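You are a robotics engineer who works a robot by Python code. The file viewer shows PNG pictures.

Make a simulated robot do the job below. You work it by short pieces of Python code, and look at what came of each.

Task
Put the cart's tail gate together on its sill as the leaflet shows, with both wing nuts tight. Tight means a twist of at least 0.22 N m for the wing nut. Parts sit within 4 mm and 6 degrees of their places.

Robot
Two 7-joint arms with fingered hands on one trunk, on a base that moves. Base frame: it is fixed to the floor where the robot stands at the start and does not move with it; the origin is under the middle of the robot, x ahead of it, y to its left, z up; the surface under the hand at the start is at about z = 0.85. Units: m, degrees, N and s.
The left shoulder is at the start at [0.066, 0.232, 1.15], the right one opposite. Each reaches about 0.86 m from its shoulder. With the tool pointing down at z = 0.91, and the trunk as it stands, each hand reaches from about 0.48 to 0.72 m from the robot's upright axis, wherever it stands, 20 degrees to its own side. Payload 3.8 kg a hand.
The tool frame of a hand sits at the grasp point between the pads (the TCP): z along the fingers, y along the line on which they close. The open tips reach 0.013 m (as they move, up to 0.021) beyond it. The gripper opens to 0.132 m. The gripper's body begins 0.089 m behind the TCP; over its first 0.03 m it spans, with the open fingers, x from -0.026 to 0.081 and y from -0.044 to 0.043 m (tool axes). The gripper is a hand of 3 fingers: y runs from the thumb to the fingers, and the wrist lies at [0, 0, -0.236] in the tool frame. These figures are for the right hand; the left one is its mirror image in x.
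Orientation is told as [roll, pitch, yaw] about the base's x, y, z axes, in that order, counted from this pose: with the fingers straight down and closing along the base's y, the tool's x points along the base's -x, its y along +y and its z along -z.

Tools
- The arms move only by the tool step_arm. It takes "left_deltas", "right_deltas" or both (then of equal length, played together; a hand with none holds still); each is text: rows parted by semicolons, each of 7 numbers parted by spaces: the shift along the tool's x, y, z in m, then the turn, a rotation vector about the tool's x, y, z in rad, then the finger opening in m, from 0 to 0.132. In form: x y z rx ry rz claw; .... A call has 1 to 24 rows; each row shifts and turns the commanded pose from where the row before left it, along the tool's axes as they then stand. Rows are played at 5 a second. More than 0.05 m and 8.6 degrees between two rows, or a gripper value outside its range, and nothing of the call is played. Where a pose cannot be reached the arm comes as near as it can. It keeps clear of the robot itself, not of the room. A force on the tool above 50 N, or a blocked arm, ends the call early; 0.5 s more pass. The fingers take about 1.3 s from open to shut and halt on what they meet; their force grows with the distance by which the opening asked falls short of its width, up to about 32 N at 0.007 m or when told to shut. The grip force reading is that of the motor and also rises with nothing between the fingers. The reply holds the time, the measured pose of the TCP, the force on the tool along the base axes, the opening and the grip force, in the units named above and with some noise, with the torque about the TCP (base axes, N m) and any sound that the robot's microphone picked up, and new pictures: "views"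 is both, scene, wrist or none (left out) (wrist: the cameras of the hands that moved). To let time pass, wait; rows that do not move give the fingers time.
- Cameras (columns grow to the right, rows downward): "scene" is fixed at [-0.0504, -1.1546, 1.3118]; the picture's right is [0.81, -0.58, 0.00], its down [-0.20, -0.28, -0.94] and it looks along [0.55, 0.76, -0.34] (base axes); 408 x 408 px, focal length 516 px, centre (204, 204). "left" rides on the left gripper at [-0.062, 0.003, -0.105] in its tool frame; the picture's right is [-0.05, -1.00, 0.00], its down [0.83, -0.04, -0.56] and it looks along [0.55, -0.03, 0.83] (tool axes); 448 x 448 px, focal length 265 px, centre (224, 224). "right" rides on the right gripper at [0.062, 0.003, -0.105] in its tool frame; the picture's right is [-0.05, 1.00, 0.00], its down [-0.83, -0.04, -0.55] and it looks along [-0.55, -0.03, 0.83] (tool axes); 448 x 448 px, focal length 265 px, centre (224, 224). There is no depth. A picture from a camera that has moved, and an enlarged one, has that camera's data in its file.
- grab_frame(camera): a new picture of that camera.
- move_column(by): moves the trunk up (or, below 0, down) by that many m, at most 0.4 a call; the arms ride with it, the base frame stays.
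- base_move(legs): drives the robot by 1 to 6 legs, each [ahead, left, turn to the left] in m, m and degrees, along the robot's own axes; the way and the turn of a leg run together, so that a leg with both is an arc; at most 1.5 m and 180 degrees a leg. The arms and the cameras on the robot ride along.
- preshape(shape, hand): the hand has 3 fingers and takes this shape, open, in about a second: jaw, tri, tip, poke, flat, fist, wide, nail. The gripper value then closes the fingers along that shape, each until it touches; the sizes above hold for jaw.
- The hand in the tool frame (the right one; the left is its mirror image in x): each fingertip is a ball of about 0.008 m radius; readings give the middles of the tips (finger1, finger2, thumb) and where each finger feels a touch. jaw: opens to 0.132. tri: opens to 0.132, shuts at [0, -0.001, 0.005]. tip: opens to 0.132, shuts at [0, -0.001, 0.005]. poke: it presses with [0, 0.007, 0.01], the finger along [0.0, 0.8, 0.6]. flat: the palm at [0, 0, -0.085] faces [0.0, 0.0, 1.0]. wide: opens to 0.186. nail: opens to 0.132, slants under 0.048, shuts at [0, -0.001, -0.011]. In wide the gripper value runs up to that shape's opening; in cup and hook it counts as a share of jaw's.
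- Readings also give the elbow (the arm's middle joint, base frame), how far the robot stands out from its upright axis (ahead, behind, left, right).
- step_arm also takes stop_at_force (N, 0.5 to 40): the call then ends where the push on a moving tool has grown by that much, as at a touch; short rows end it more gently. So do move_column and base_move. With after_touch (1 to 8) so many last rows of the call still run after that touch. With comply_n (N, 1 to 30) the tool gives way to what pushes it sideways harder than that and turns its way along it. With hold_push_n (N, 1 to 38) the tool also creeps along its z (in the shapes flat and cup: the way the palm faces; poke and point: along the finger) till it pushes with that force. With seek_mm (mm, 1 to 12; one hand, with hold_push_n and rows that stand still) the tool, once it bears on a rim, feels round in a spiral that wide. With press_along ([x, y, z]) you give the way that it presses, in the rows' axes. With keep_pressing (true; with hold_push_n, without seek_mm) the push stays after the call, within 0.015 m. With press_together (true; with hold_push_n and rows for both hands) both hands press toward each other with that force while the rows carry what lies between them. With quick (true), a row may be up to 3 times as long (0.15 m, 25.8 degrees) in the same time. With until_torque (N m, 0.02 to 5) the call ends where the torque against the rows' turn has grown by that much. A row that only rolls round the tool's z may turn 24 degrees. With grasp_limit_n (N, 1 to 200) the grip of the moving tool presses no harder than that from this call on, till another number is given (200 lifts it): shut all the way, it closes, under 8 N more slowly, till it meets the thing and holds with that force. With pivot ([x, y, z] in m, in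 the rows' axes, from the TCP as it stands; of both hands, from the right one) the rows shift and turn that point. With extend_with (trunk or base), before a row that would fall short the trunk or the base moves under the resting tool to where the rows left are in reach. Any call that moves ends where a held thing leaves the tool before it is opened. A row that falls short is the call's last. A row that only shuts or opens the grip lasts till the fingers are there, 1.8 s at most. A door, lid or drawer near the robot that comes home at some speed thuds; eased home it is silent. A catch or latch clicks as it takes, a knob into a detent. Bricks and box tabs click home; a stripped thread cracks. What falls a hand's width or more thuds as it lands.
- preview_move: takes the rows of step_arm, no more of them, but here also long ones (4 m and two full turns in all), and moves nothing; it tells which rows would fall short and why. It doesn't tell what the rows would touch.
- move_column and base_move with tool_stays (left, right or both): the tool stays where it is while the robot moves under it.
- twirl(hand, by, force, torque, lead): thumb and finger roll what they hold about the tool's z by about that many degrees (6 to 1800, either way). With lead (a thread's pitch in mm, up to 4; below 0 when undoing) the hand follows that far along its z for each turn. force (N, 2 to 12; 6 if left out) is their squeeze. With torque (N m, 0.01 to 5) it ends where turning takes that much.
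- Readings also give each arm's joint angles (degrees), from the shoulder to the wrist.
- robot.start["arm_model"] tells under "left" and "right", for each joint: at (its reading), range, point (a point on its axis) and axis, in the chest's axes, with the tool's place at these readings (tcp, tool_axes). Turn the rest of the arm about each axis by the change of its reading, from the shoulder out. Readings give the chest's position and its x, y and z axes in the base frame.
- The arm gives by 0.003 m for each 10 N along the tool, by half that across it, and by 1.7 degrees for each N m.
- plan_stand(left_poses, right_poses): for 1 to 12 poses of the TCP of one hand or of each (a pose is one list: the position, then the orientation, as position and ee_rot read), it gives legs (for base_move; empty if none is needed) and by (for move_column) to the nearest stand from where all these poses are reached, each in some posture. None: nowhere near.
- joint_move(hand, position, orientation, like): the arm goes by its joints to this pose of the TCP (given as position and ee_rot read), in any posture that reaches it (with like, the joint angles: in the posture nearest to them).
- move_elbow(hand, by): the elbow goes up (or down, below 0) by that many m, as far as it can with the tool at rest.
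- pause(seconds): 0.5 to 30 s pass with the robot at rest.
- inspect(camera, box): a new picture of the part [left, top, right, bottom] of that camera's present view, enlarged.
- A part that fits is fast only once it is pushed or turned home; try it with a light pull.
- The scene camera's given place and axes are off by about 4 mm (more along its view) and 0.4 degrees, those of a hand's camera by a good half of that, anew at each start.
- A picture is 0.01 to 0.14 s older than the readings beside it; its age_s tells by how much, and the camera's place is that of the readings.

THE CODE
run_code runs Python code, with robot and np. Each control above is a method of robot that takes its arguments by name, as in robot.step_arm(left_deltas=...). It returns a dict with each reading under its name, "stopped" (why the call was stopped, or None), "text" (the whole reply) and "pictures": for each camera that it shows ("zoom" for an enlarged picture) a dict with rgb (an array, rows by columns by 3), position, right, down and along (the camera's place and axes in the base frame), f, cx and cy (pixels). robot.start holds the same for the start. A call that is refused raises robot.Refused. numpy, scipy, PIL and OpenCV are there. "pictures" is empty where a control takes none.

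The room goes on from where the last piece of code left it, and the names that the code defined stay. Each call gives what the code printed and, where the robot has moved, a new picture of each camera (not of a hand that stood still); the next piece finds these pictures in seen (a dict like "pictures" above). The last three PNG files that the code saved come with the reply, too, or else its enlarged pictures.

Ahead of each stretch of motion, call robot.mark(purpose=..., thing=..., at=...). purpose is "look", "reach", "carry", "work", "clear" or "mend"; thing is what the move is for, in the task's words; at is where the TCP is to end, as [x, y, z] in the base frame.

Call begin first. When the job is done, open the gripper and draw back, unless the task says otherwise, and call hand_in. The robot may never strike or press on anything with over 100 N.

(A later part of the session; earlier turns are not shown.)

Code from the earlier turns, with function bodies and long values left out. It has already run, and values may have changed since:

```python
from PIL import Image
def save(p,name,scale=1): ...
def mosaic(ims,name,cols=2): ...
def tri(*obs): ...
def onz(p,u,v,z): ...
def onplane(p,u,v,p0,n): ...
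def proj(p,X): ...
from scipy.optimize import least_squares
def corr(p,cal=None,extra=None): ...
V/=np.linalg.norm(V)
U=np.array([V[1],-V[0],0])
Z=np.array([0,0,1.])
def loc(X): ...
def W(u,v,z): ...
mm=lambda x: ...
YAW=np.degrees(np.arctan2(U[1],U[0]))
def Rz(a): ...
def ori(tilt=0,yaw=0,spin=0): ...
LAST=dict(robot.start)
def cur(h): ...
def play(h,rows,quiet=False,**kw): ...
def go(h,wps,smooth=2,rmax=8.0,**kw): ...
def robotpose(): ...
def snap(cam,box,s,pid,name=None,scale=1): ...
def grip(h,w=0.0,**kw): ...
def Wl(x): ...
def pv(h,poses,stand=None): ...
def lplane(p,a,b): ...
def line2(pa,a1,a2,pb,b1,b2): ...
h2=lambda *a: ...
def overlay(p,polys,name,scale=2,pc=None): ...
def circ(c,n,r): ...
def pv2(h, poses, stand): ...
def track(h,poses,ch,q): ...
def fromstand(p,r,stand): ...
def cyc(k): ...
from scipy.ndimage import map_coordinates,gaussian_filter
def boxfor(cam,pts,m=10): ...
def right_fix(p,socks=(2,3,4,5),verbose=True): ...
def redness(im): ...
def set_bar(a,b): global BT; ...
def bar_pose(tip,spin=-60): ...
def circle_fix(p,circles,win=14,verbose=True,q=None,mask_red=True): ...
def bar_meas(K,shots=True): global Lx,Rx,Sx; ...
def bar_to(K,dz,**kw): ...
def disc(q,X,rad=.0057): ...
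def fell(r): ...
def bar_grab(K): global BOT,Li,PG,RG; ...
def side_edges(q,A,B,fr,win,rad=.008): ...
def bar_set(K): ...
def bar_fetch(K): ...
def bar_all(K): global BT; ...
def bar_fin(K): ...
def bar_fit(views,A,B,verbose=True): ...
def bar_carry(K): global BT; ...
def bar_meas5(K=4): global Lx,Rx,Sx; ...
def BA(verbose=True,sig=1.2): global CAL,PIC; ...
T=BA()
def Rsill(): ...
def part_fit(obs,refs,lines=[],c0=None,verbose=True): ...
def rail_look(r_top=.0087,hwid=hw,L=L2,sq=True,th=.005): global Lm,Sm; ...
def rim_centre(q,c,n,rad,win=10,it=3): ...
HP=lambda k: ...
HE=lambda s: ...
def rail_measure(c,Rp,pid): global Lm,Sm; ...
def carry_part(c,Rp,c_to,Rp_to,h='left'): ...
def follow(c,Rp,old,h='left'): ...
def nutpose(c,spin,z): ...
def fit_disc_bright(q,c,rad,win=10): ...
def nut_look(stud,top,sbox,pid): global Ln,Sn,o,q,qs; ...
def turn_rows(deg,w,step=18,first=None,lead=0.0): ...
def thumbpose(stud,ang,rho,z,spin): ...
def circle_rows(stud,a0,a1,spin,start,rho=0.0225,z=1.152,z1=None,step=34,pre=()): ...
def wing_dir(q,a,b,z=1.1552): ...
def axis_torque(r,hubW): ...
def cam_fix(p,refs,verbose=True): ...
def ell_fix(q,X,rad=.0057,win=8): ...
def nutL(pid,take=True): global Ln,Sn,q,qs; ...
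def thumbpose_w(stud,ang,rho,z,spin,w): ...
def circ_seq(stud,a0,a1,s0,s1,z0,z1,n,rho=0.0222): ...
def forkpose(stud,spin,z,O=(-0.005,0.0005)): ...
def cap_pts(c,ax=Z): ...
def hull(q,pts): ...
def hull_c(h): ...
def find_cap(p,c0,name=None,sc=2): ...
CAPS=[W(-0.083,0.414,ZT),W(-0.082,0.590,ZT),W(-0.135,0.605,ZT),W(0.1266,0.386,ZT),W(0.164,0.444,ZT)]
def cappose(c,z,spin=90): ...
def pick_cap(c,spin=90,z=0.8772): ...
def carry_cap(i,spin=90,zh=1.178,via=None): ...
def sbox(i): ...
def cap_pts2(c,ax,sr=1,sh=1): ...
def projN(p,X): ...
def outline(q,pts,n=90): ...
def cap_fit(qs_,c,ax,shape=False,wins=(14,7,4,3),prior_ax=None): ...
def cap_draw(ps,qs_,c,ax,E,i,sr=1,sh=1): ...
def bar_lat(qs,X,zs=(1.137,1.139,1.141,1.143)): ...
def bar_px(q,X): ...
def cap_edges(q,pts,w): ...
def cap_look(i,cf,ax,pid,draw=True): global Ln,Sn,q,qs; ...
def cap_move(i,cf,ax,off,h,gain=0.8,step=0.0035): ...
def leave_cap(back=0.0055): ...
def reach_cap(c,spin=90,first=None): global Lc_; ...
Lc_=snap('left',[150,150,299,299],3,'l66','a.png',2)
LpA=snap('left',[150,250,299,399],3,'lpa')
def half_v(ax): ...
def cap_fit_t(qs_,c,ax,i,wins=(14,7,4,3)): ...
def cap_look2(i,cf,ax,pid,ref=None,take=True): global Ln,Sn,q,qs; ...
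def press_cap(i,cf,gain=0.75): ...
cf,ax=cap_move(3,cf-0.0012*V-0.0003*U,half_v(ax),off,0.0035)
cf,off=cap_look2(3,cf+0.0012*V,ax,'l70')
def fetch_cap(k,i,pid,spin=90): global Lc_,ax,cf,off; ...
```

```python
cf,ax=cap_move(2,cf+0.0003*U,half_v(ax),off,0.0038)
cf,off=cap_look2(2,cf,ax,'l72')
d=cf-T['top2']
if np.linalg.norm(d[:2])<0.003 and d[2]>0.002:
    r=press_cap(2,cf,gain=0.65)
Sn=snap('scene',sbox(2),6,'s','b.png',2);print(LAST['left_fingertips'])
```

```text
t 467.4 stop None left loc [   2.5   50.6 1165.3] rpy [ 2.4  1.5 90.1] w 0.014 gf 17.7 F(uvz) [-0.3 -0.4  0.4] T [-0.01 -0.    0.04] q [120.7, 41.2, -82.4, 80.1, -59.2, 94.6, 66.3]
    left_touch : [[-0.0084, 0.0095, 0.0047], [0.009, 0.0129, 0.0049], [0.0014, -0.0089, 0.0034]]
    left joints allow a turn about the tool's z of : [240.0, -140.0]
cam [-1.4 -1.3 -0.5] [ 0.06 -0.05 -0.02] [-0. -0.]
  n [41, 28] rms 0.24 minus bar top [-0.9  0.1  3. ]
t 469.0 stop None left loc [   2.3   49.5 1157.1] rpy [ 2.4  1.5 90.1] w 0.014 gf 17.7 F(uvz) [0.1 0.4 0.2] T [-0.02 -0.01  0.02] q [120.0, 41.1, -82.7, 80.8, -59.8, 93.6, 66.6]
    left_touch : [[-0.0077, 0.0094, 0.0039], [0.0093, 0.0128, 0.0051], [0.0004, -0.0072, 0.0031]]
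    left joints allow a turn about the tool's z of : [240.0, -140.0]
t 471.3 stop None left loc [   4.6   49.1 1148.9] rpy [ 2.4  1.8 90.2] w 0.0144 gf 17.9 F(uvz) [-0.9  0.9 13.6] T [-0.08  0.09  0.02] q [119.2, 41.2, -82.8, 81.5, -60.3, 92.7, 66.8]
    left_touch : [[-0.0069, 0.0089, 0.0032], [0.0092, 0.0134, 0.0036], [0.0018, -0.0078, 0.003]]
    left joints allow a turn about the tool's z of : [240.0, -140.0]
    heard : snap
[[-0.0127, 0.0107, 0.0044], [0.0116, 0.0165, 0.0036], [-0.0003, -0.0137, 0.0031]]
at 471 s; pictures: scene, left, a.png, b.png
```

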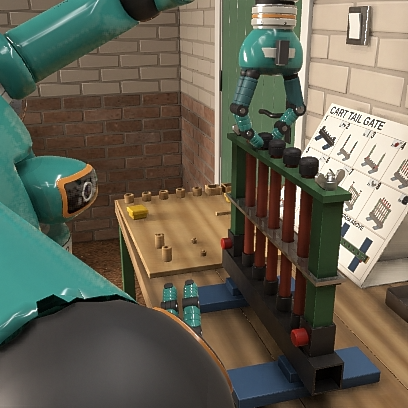

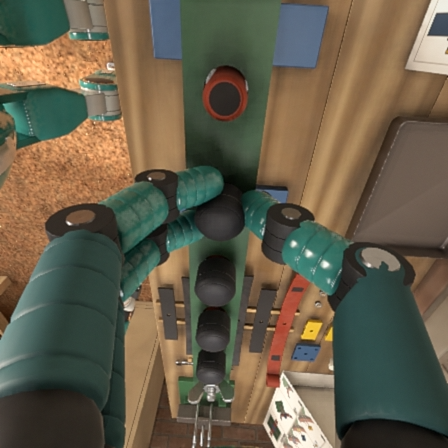

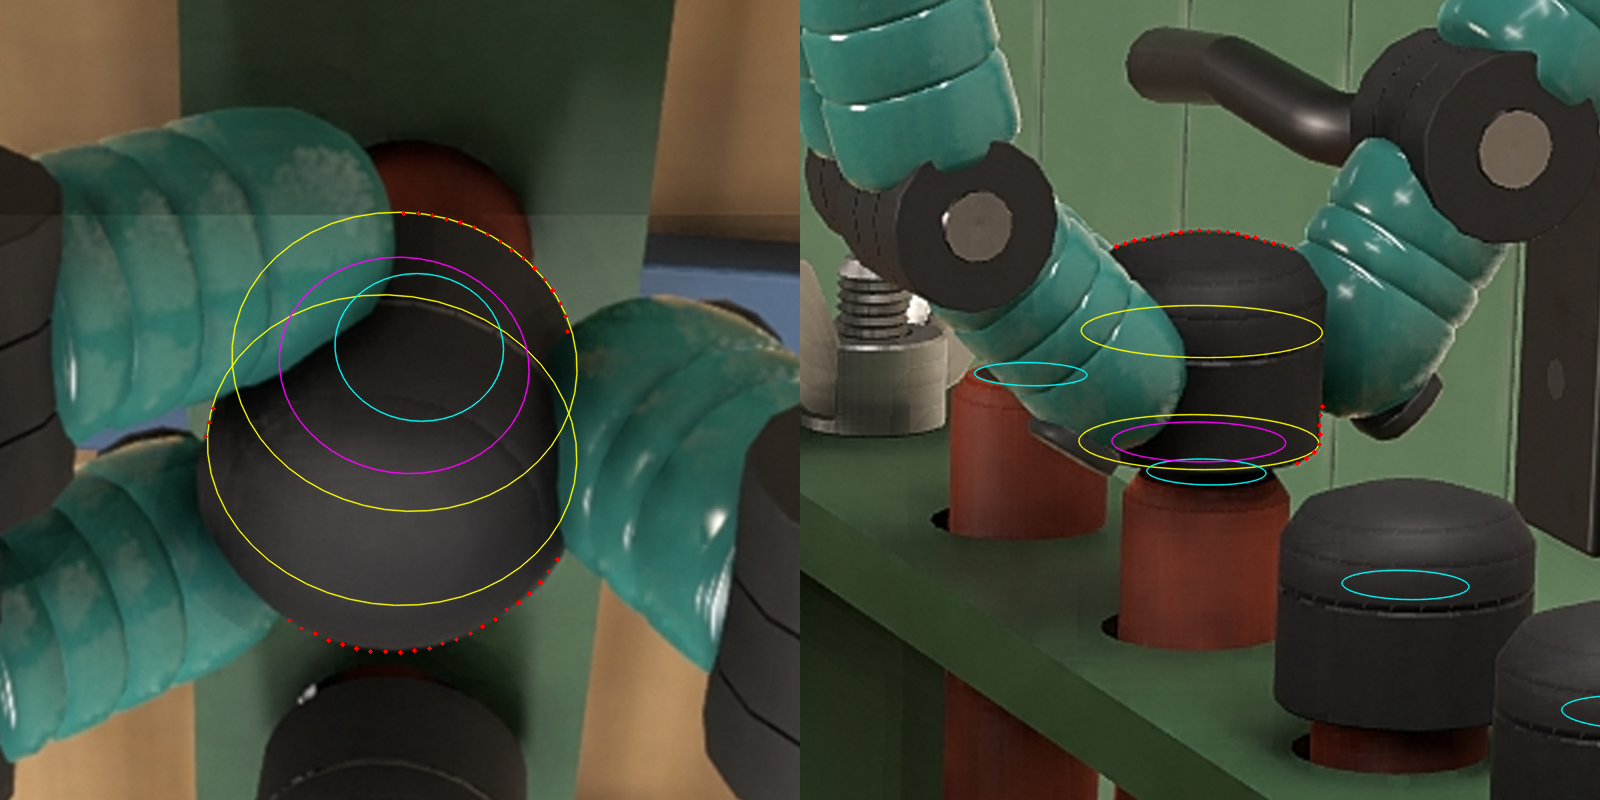

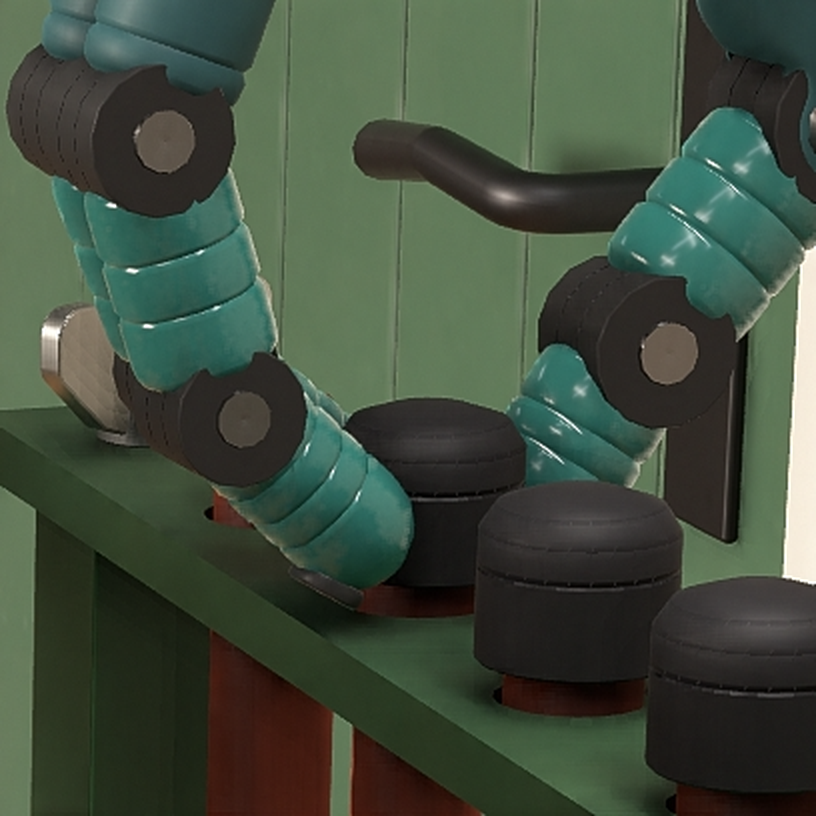

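```python
print(fetch_cap(4,1,'l73'))
Ln=snap('left',[150,30,299,328],3,'l73','a.png',1.5);Sn=snap('scene',sbox(1),6,'s','b.png',2.5)
```

```text
20 [(5, 49, 1159), (5, 49, 1171), (6, 53, 1184), (12, 77, 1189), (21, 116, 1190)] every row is in reach
t 478.2 stop None left loc [165.4 445.4 912.2] rpy [ 0.  -0.2 90. ] w 0.0411 gf 0.1 F(uvz) [ 0.3 -0.1 -0.2] T [0.04 0.01 0.  ] q [85.7, 54.2, -87.8, 40.7, -75.2, 79.5, 3.8]
    left joints allow a turn about the tool's z of : [170.0, -170.0]
cap [168.4 445.8 861.8] area ratio 0.97
t 480.2 stop None left loc [168.2 445.5 876.4] rpy [ 0.  -0.2 90. ] w 0.0362 gf 0.0 F(uvz) [-0.2 -0.3 -0.2] T [-0.01  0.01  0.02] q [82.6, 50.4, -87.5, 35.3, -75.2, 77.0, 1.4]
    left joints allow a turn about the tool's z of : [170.0, -170.0]
cap [167.3 446.5 861.8] area ratio 0.95
in hand [-0.9  0.9 14.6]
t 481.9 stop None left loc [168.4 445.6 876.9] rpy [ 0.  -0.2 90. ] w 0.0149 gf 15.3 F(uvz) [0.2 0.4 0.5] T [ 0.03  0.   -0.02] q [82.7, 50.4, -87.6, 35.3, -75.2, 77.0, 1.4]
    left_mean force : [0.01, -0.03, 0.1]
    left_touch : [[-0.0078, 0.0107, 0.0037], [0.0072, 0.0092, 0.0041], [-0.0012, -0.0094, 0.004]]
    right_mean force : [-0.05, 0.08, 0.02]
    left joints allow a turn about the tool's z of : [170.0, -170.0]
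[[-0.0126, 0.0158, 0.005], [0.0131, 0.0141, 0.0045], [0.0005, -0.0149, 0.0042]]
20 lowest over gate 1.1878 every row is in reach
t 486.3 stop None left loc [   1.9   99.6 1182.2] rpy [ 0.   0.3 90. ] w 0.0148 gf 15.7 F(uvz) [ 0.4 -0.2  0.5] T [ 0.01  0.05 -0.02] q [121.8, 49.0, -82.5, 86.3, -60.2, 96.0, 65.2]
    left_touch : [[-0.0079, 0.0116, 0.004], [0.0079, 0.0107, 0.0038], [-0.0015, -0.0089, 0.0029]]
    left joints allow a turn about the tool's z of : [240.0, -140.0]
True
at 486 s; pictures: scene, left, a.png, b.png
```

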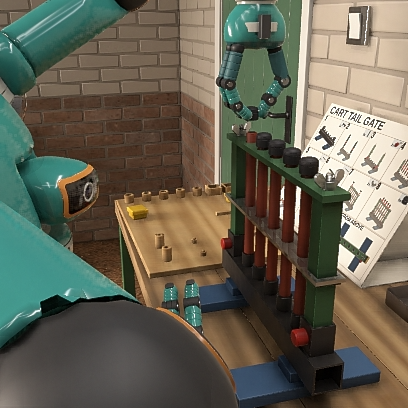

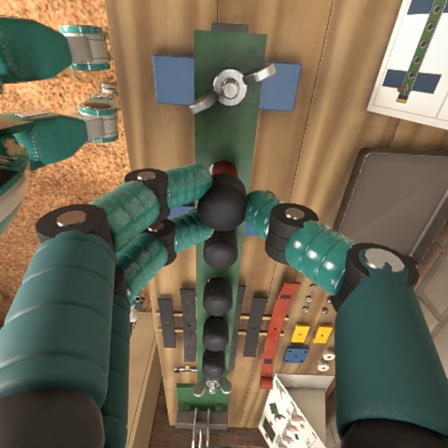

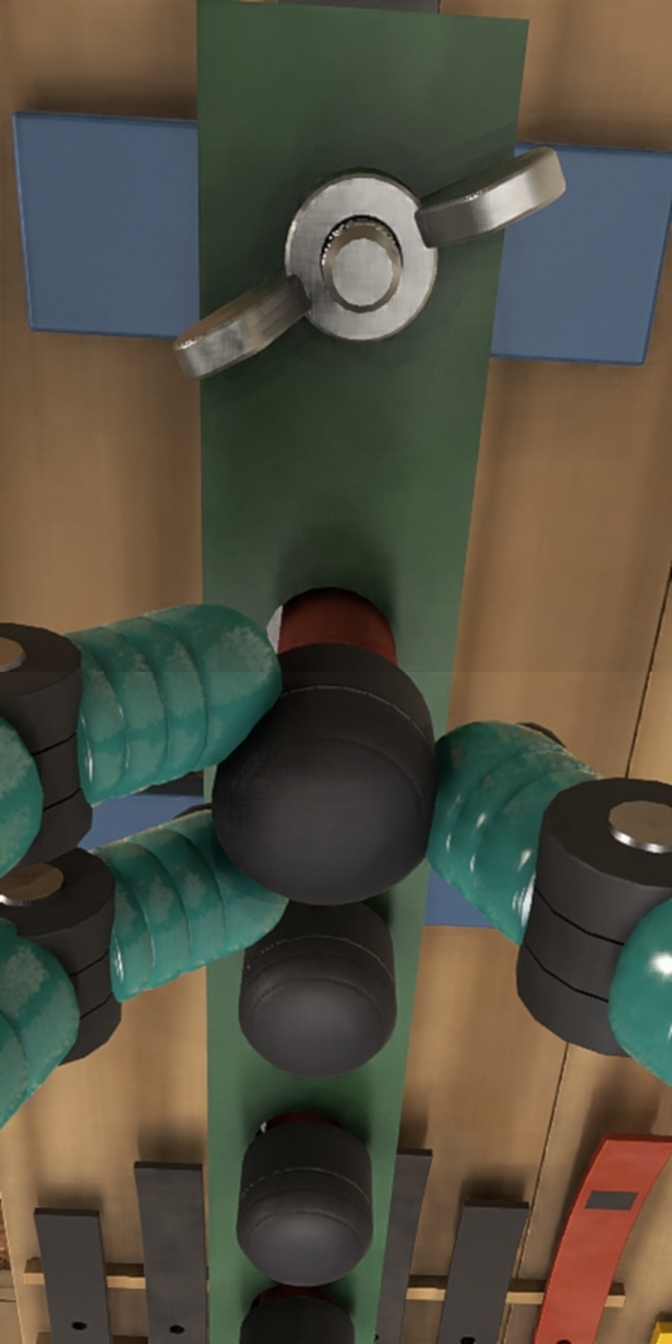

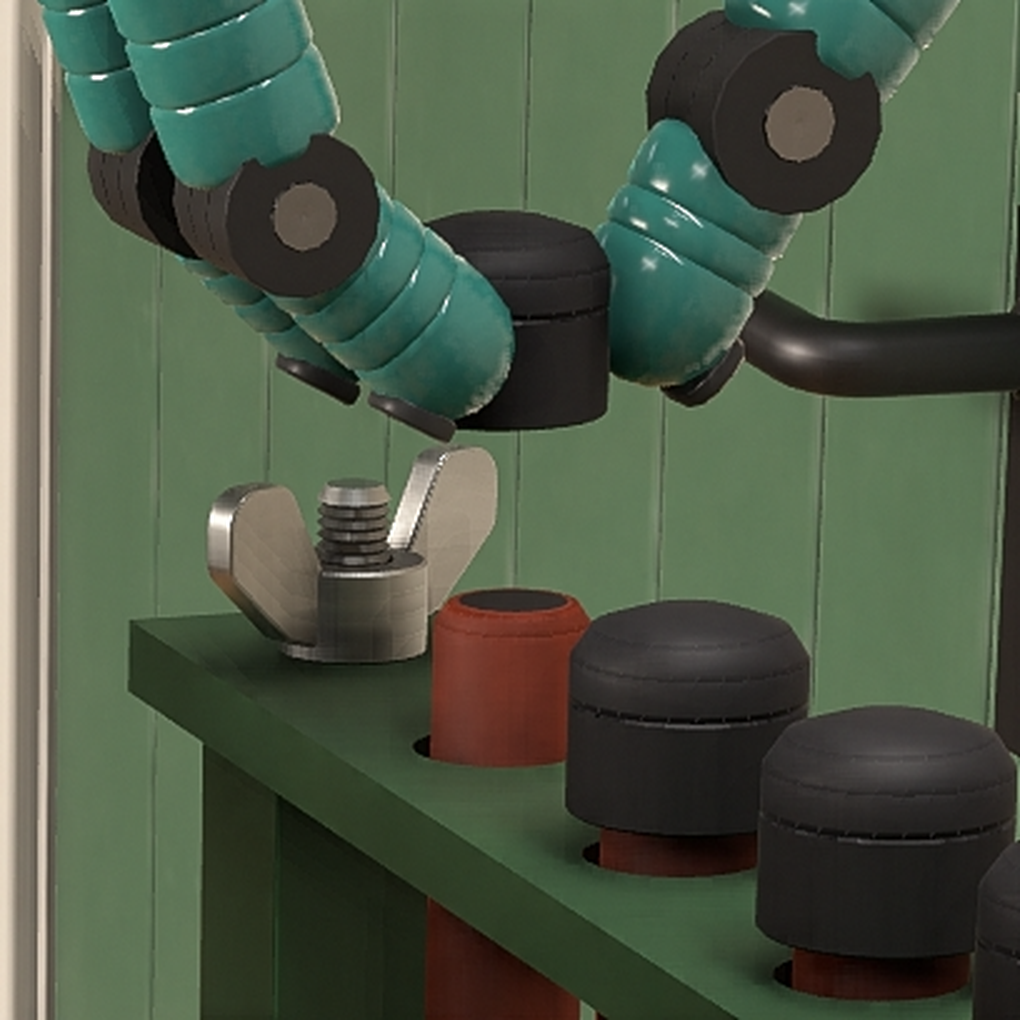

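```python
qs=corr(Sn);SLn=onplane(qs,355/2.5,486/2.5,W(0,0.1469,1.1514),V);print(mm(loc(SLn)));HUBL=SLn.copy();HUBL[2]=1.1430
def hub_ref(q0):
    im=q0['rgb'].astype(float);g=gaussian_filter(im[...,1]-im[...,0],.8);cc=proj(q0,HUBL);pts=projN(q0,circ(HUBL,Z,.008));sh=np.zeros(2)
    for w in (24,8,4):
        N=[];D=[]
        for i in range(48):
            t=pts[i+1]-pts[i-1 if i else 47];n=np.array([t[1],-t[0]])/np.linalg.norm(t);n*=np.sign(n@(pts[i]-cc));s=np.arange(-w,w,.25);uv=pts[i]+sh+s[:,None]*n
            gr=np.gradient(map_coordinates(g,[uv[:,1]-.5,uv[:,0]-.5],order=1));j=np.argmax(gr)
            if gr[j]>.8 and 1<j<len(s)-2: N.append(n);D.append(s[j])
        N=np.array(N);D=np.array(D);s_=least_squares(lambda x:np.append(N@x[:2]+x[2]-D,x[2]),np.zeros(3),loss='cauchy',f_scale=.8);sh+=s_.x[:2]
    print('  hub',np.round((cc+sh)*1.5,1),len(D),round(s_.x[2],1));return [(HUBL,*(cc+sh))]
q0=corr(Ln);q=cam_fix(Ln,hub_ref(q0));off=q['position']-q0['position'];P,R=cur('left')
cf,ax,sr,sh,E=cap_fit([q,qs],P+R@np.array([-0.001,0.001,0.0135])+off,Z);print('minus bar top',mm(loc(cf)-loc(T['top1'])))
d=cf-T['top1']
if np.linalg.norm(d[:2])<0.007:
    cf,ax=cap_move(1,cf-0.12*np.array([d[0],d[1],0]),half_v(ax),off,0.0038)
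    cf,off=cap_look2(1,cf,ax,'l74',ref=hub_ref)
```

```text
[   0.4  146.9 1151.4]
  hub [361.3 261.3] 22 0.6
cam [ 0.  -1.4 -0.6] [ 0.07  0.   -0.  ] [ 0.  -0.1]
cap foot [  -0.6  102.5 1167.6] tilt(u,v) [-0.8 -0.7] scale 1.0 1.0 n [38, 47] rms 0.21
minus bar top [-0.4  5.  18.7]
t 487.8 stop None left loc [   1.5   95.  1167.1] rpy [ 0.7  0.6 89.9] w 0.0148 gf 14.9 F(uvz) [-0.2  0.8 -0.3] T [-0.01 -0.   -0.03] q [120.4, 48.6, -82.8, 87.2, -60.7, 94.5, 65.6]
    left_touch : [[-0.0084, 0.0116, 0.0039], [0.0075, 0.0103, 0.0038], [-0.0009, -0.0094, 0.0028]]
    left joints allow a turn about the tool's z of : [240.0, -140.0]
  hub [368.9 239.9] 27 -0.4
cam [-0.1 -2.5 -0.9] [ 0.09 -0.   -0.  ] [-0.  -0.1]
  n [48, 26] rms 0.25 minus bar top [-0.7  1.7  3.9]
at 488 s; pictures: scene, left, a.png
```

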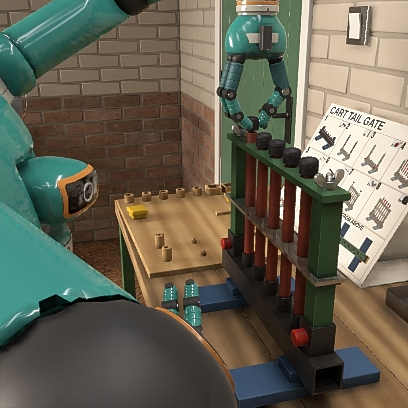

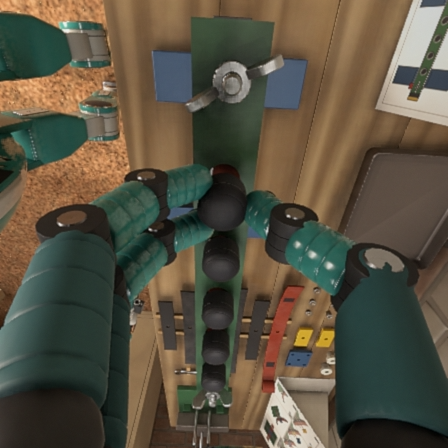

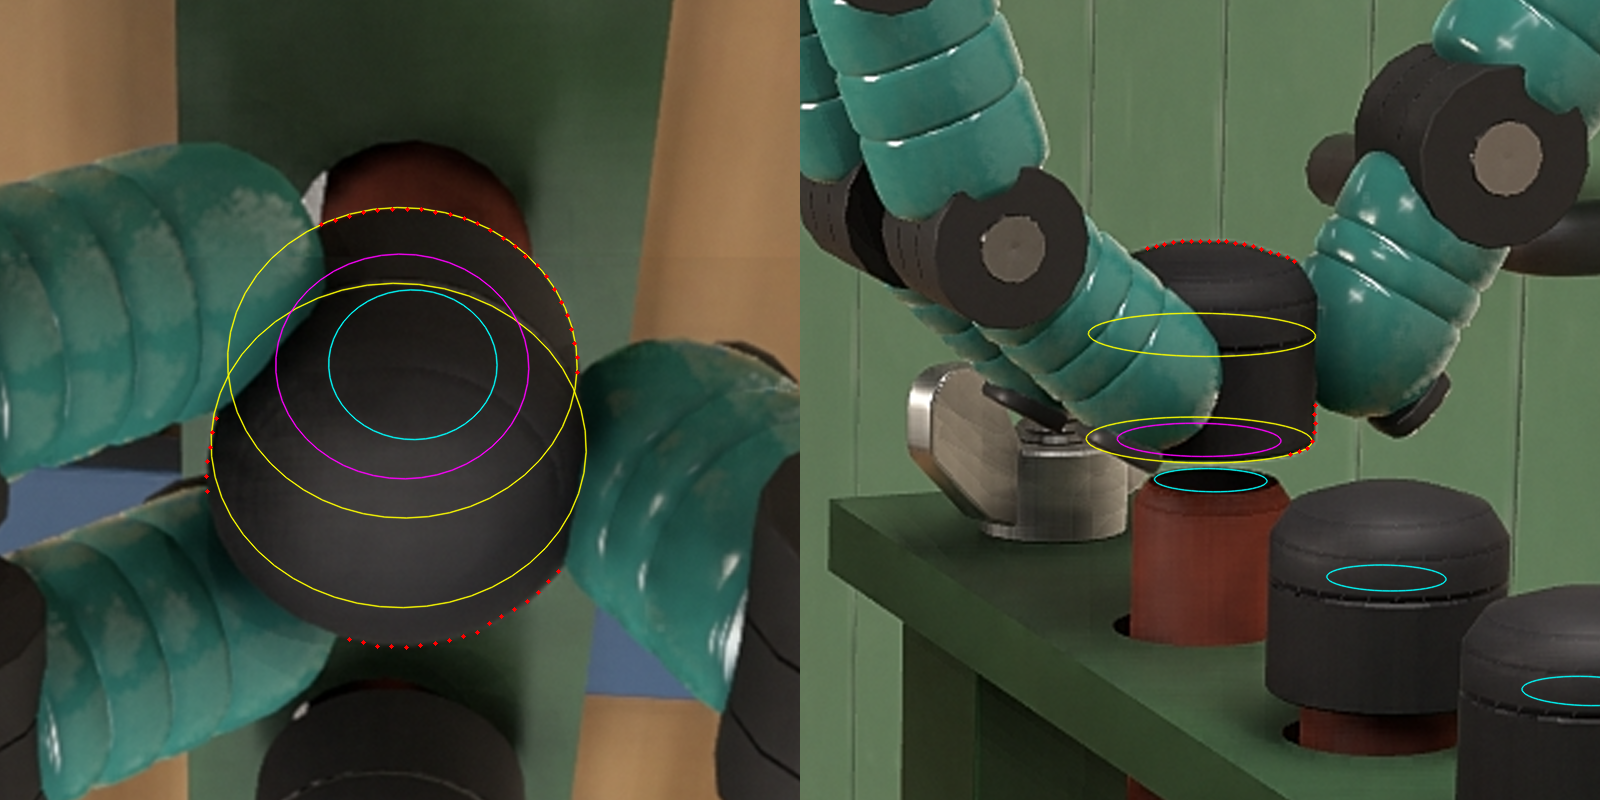

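```python
r=press_cap(1,cf,gain=0.65)
Sn=snap('scene',sbox(1),6,'s','b.png',2);print(LAST['left_fingertips'])
```

```text
t 489.5 stop None left loc [   1.6   94.2 1156.7] rpy [ 0.7  0.6 89.9] w 0.0146 gf 18.0 F(uvz) [0.1 0.7 0.3] T [-0.02 -0.06  0.  ] q [119.6, 48.5, -83.1, 88.2, -61.3, 93.2, 66.2]
    left_touch : [[-0.0089, 0.0108, 0.0034], [0.0069, 0.0104, 0.0041], [-0.0006, -0.0089, 0.0034]]
    left joints allow a turn about the tool's z of : [240.0, -140.0]
t 491.6 stop None left loc [   2.4   93.7 1151.2] rpy [ 0.5  0.7 90.1] w 0.0153 gf 17.9 F(uvz) [-0.8  3.3 13.7] T [0.01 0.04 0.  ] q [118.8, 48.4, -83.2, 88.7, -61.9, 92.5, 66.5]
    left_touch : [[-0.0085, 0.0109, 0.0032], [0.0073, 0.0089, 0.0039], [-0.0005, -0.0074, 0.0025]]
    left joints allow a turn about the tool's z of : [240.0, -140.0]
    heard : snap
[[-0.012, 0.0149, 0.0039], [0.0113, 0.0133, 0.0043], [0.0001, -0.0142, 0.0028]]
at 492 s; pictures: scene, left, b.png
```

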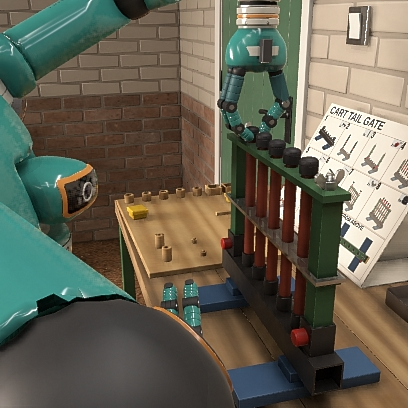

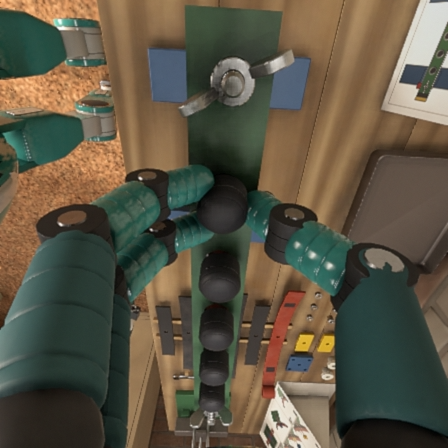

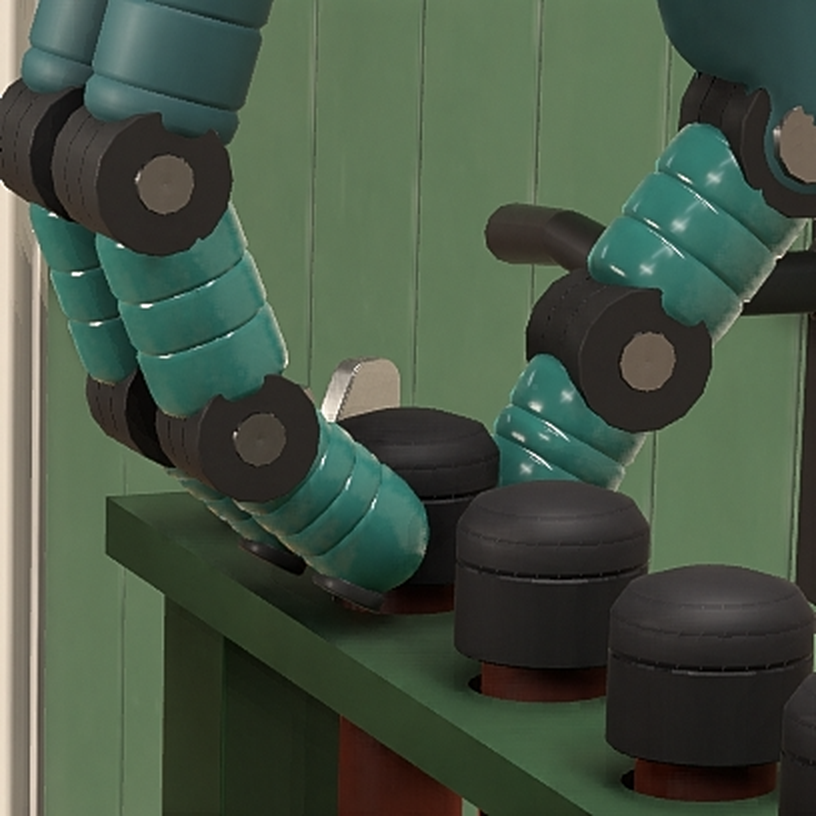

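```python
Lroom=snap('left',[0,0,448,448],3,'lroom','a.png',0.9)
Rroom=snap('right',[0,0,448,448],2,'rroom','b.png',1)
b,hd=robotpose();print(mm(loc(b)),hd-YAW,LAST['stands out'],mm(loc(LAST['chest position'])))
print('elbows',mm(loc(LAST['left_elbow'])),mm(loc(LAST['right_elbow'])))
print(mm(loc(cur('right')[0])),np.round(Rz(-YAW)@cur('right')[1],2))
am=robot.start['arm_model']
for h in ('left','right'):
    print(h,{k:v for k,v in am[h].items()} if isinstance(am[h],dict) else am[h])
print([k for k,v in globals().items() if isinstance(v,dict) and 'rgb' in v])
```

```text
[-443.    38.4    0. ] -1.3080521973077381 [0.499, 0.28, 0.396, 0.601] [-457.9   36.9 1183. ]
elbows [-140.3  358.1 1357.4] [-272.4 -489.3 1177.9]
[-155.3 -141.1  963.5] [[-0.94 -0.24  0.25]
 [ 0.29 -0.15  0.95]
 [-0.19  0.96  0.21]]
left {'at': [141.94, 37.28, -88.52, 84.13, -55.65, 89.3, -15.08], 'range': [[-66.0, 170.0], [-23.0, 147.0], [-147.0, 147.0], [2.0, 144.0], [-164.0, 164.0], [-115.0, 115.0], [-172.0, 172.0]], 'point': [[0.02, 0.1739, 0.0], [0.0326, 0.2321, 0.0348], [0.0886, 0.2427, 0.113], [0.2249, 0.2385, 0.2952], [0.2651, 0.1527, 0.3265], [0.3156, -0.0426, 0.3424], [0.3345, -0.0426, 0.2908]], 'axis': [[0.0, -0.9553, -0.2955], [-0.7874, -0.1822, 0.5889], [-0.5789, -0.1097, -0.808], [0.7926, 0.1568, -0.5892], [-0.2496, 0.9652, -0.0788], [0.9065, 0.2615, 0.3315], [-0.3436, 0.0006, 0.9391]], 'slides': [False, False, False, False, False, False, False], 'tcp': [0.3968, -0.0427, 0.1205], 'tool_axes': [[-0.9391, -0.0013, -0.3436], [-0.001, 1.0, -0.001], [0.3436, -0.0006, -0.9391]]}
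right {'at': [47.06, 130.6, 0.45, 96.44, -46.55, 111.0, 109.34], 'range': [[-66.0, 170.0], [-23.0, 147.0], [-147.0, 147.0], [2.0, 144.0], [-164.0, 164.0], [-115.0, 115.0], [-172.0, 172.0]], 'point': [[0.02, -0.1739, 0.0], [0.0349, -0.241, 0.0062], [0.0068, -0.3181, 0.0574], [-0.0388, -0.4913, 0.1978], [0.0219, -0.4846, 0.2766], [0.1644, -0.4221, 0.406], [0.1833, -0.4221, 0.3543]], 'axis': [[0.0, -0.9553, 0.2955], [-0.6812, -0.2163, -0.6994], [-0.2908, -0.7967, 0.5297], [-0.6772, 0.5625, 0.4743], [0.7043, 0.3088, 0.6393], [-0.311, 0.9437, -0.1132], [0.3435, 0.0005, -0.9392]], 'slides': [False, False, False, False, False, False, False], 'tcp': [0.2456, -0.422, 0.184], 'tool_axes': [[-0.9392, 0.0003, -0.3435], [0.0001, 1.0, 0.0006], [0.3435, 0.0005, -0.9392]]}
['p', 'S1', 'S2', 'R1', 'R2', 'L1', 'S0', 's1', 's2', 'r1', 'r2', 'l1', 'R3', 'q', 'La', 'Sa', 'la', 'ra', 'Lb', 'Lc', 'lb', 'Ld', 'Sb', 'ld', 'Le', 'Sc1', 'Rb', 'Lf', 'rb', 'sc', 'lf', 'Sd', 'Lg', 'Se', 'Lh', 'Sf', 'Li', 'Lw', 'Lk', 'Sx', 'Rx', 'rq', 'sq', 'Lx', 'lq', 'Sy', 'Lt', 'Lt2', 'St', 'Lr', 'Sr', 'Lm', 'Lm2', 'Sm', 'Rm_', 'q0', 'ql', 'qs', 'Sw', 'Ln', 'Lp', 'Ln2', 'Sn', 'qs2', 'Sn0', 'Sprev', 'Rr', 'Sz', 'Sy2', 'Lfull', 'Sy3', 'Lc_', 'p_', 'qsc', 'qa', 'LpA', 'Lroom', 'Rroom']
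at 492 s; pictures: a.png, b.png
```

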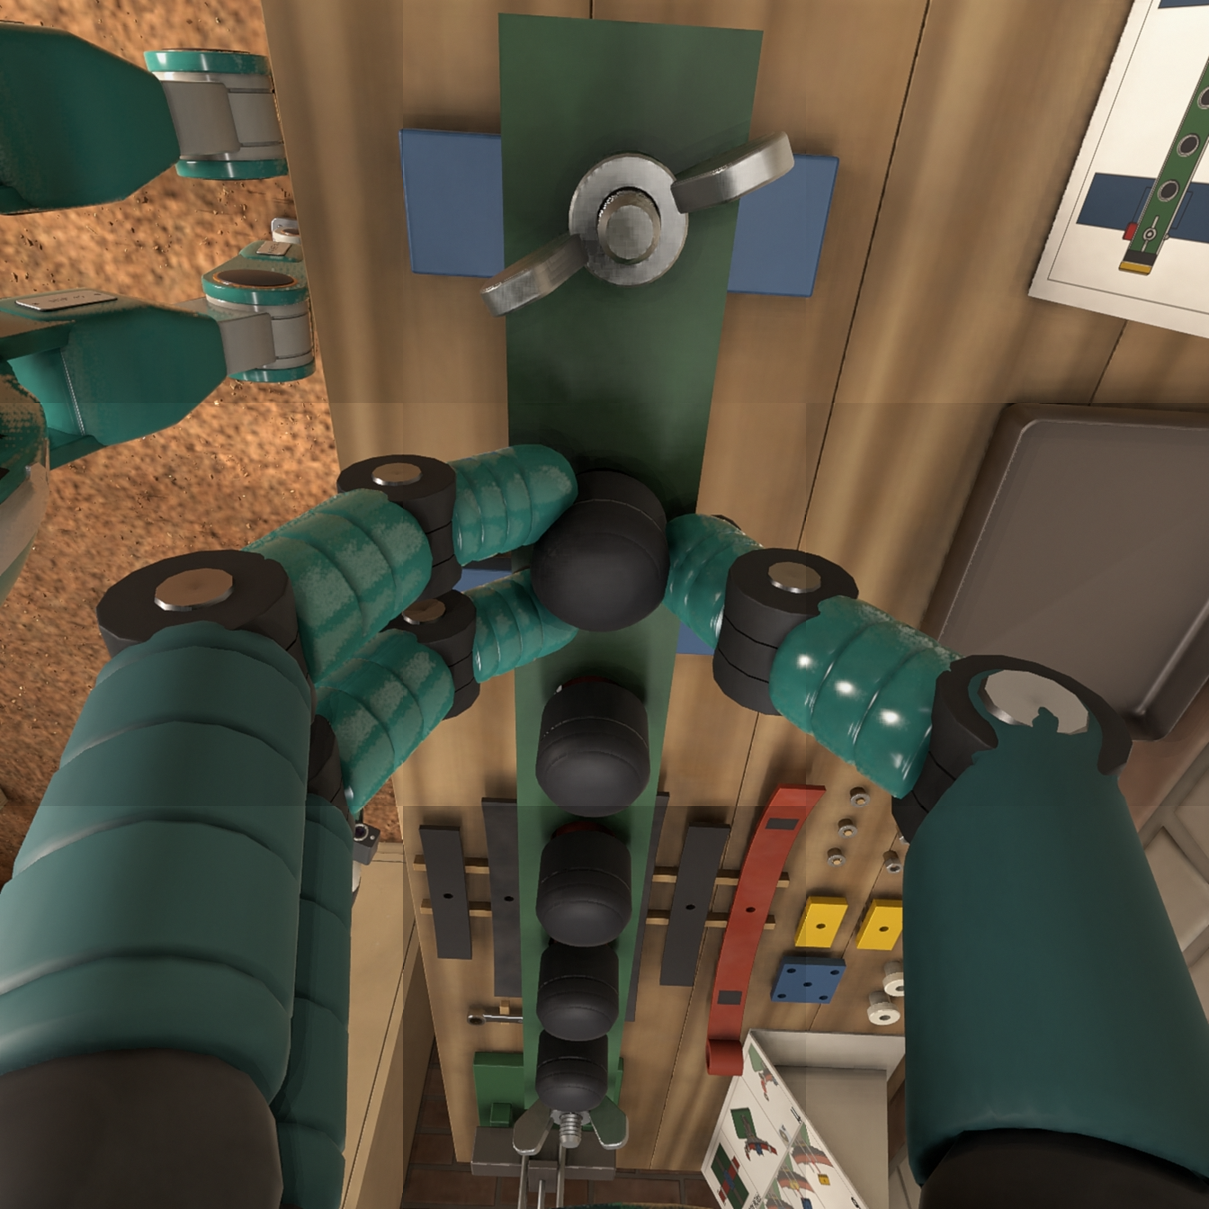

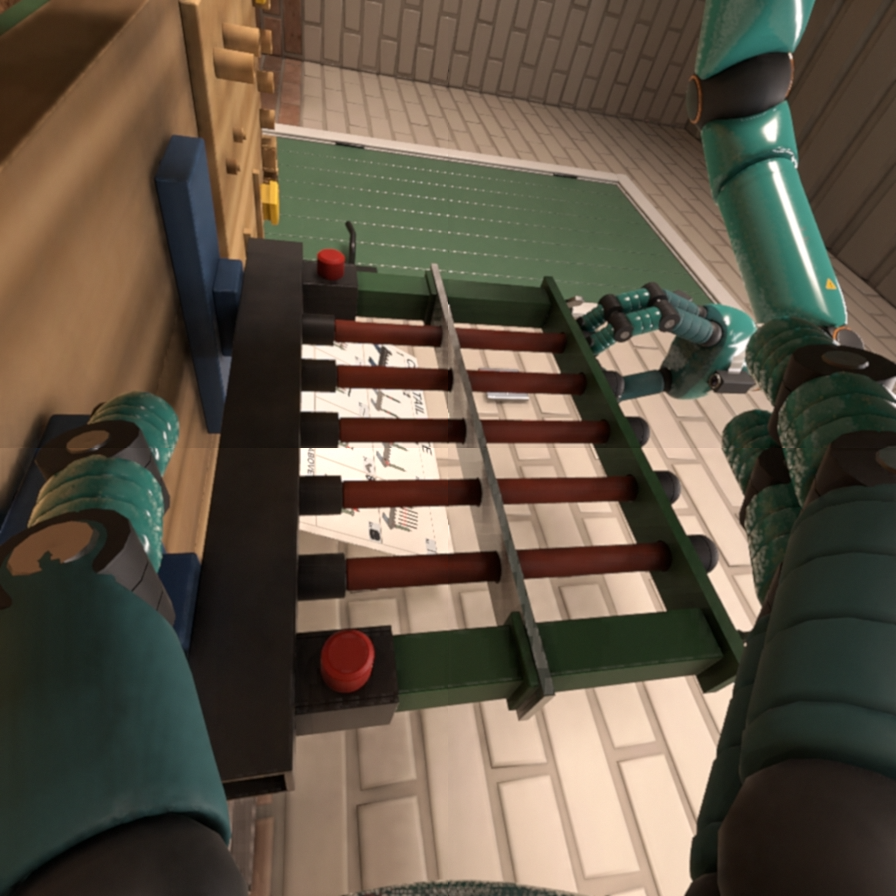

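```python
def fakecam(Pl,spin):
    P0,R0_=cur('left');q=corr(Lroom);R=ori(0,0,spin);P=W(*Pl);M=R@R0_.T
    return dict(position=P+M@(q['position']-P0),right=M@q['right'],down=M@q['down'],along=M@q['along'],f=265.,cx=224.,cy=224.)
A_=fakecam((0.0038,-0.1447,1.1787),85.2);B_=fakecam((-0.0322,-0.152,1.179),80.1);ql=corr(Lroom)
X,e=tri((A_,163,296),(B_,195.3,301),(ql,403/.9,843/.9));print('crate corner',mm(loc(X)),e)
q=corr(Lroom)
for nm,px,z in [('strip1',(422,826),.865),('strip2',(484,797),.865),('strip3',(668,792),.865),('wrench',(480,1017),.86),('jig',(475,1052),.865),('spring',(780,786),.87),('tray',(1010,405),.87),('tray',(925,650),.87)]: print(nm,mm(loc(onz(q,px[0]/.9,px[1]/.9,z))))
save(LpA,'a.png',2)
ims=[]
for nm in ['Lr','Lm2','Lt','Lt2','R1','L1','Lk','Lc','Lw','Lx']:
    p=globals()[nm];q=corr(p);X=W(0.135,0.56,0.878);uv=proj(q,X);d=(X-q['position'])@q['along'];rad=int(q['f']*0.05/d);H,Wd=p['rgb'].shape[:2]
    if d>0 and 0<uv[0]<Wd and 0<uv[1]<H:
        print(nm,uv,rad);ims.append(np.array(Image.fromarray(p['rgb']).crop((int(uv[0]-rad),int(uv[1]-rad),int(uv[0]+rad),int(uv[1]+rad))).resize((600,600),Image.BICUBIC)))
mosaic(ims,'b.png',2)
```

```text
crate corner [ -420.6 -1405.1   129.9] [np.float64(14.8), np.float64(46.0), np.float64(32.9)]
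strip1 [-134.  -345.9  865. ]
strip2 [ -80.1 -305.6  865. ]
strip3 [  68.  -289.3  865. ]
wrench [-101.7 -680.   860. ]
jig [-110.1 -753.   865. ]
spring [ 153.8 -270.5  870. ]
tray [219.2  37.9 870. ]
tray [ 225.  -130.2  870. ]
Lr [449.0029 935.0389] 172
R1 [534.2427 720.3757] 83
Lc [411.7386 161.5613] 105
at 492 s; pictures: a.png, b.png
```

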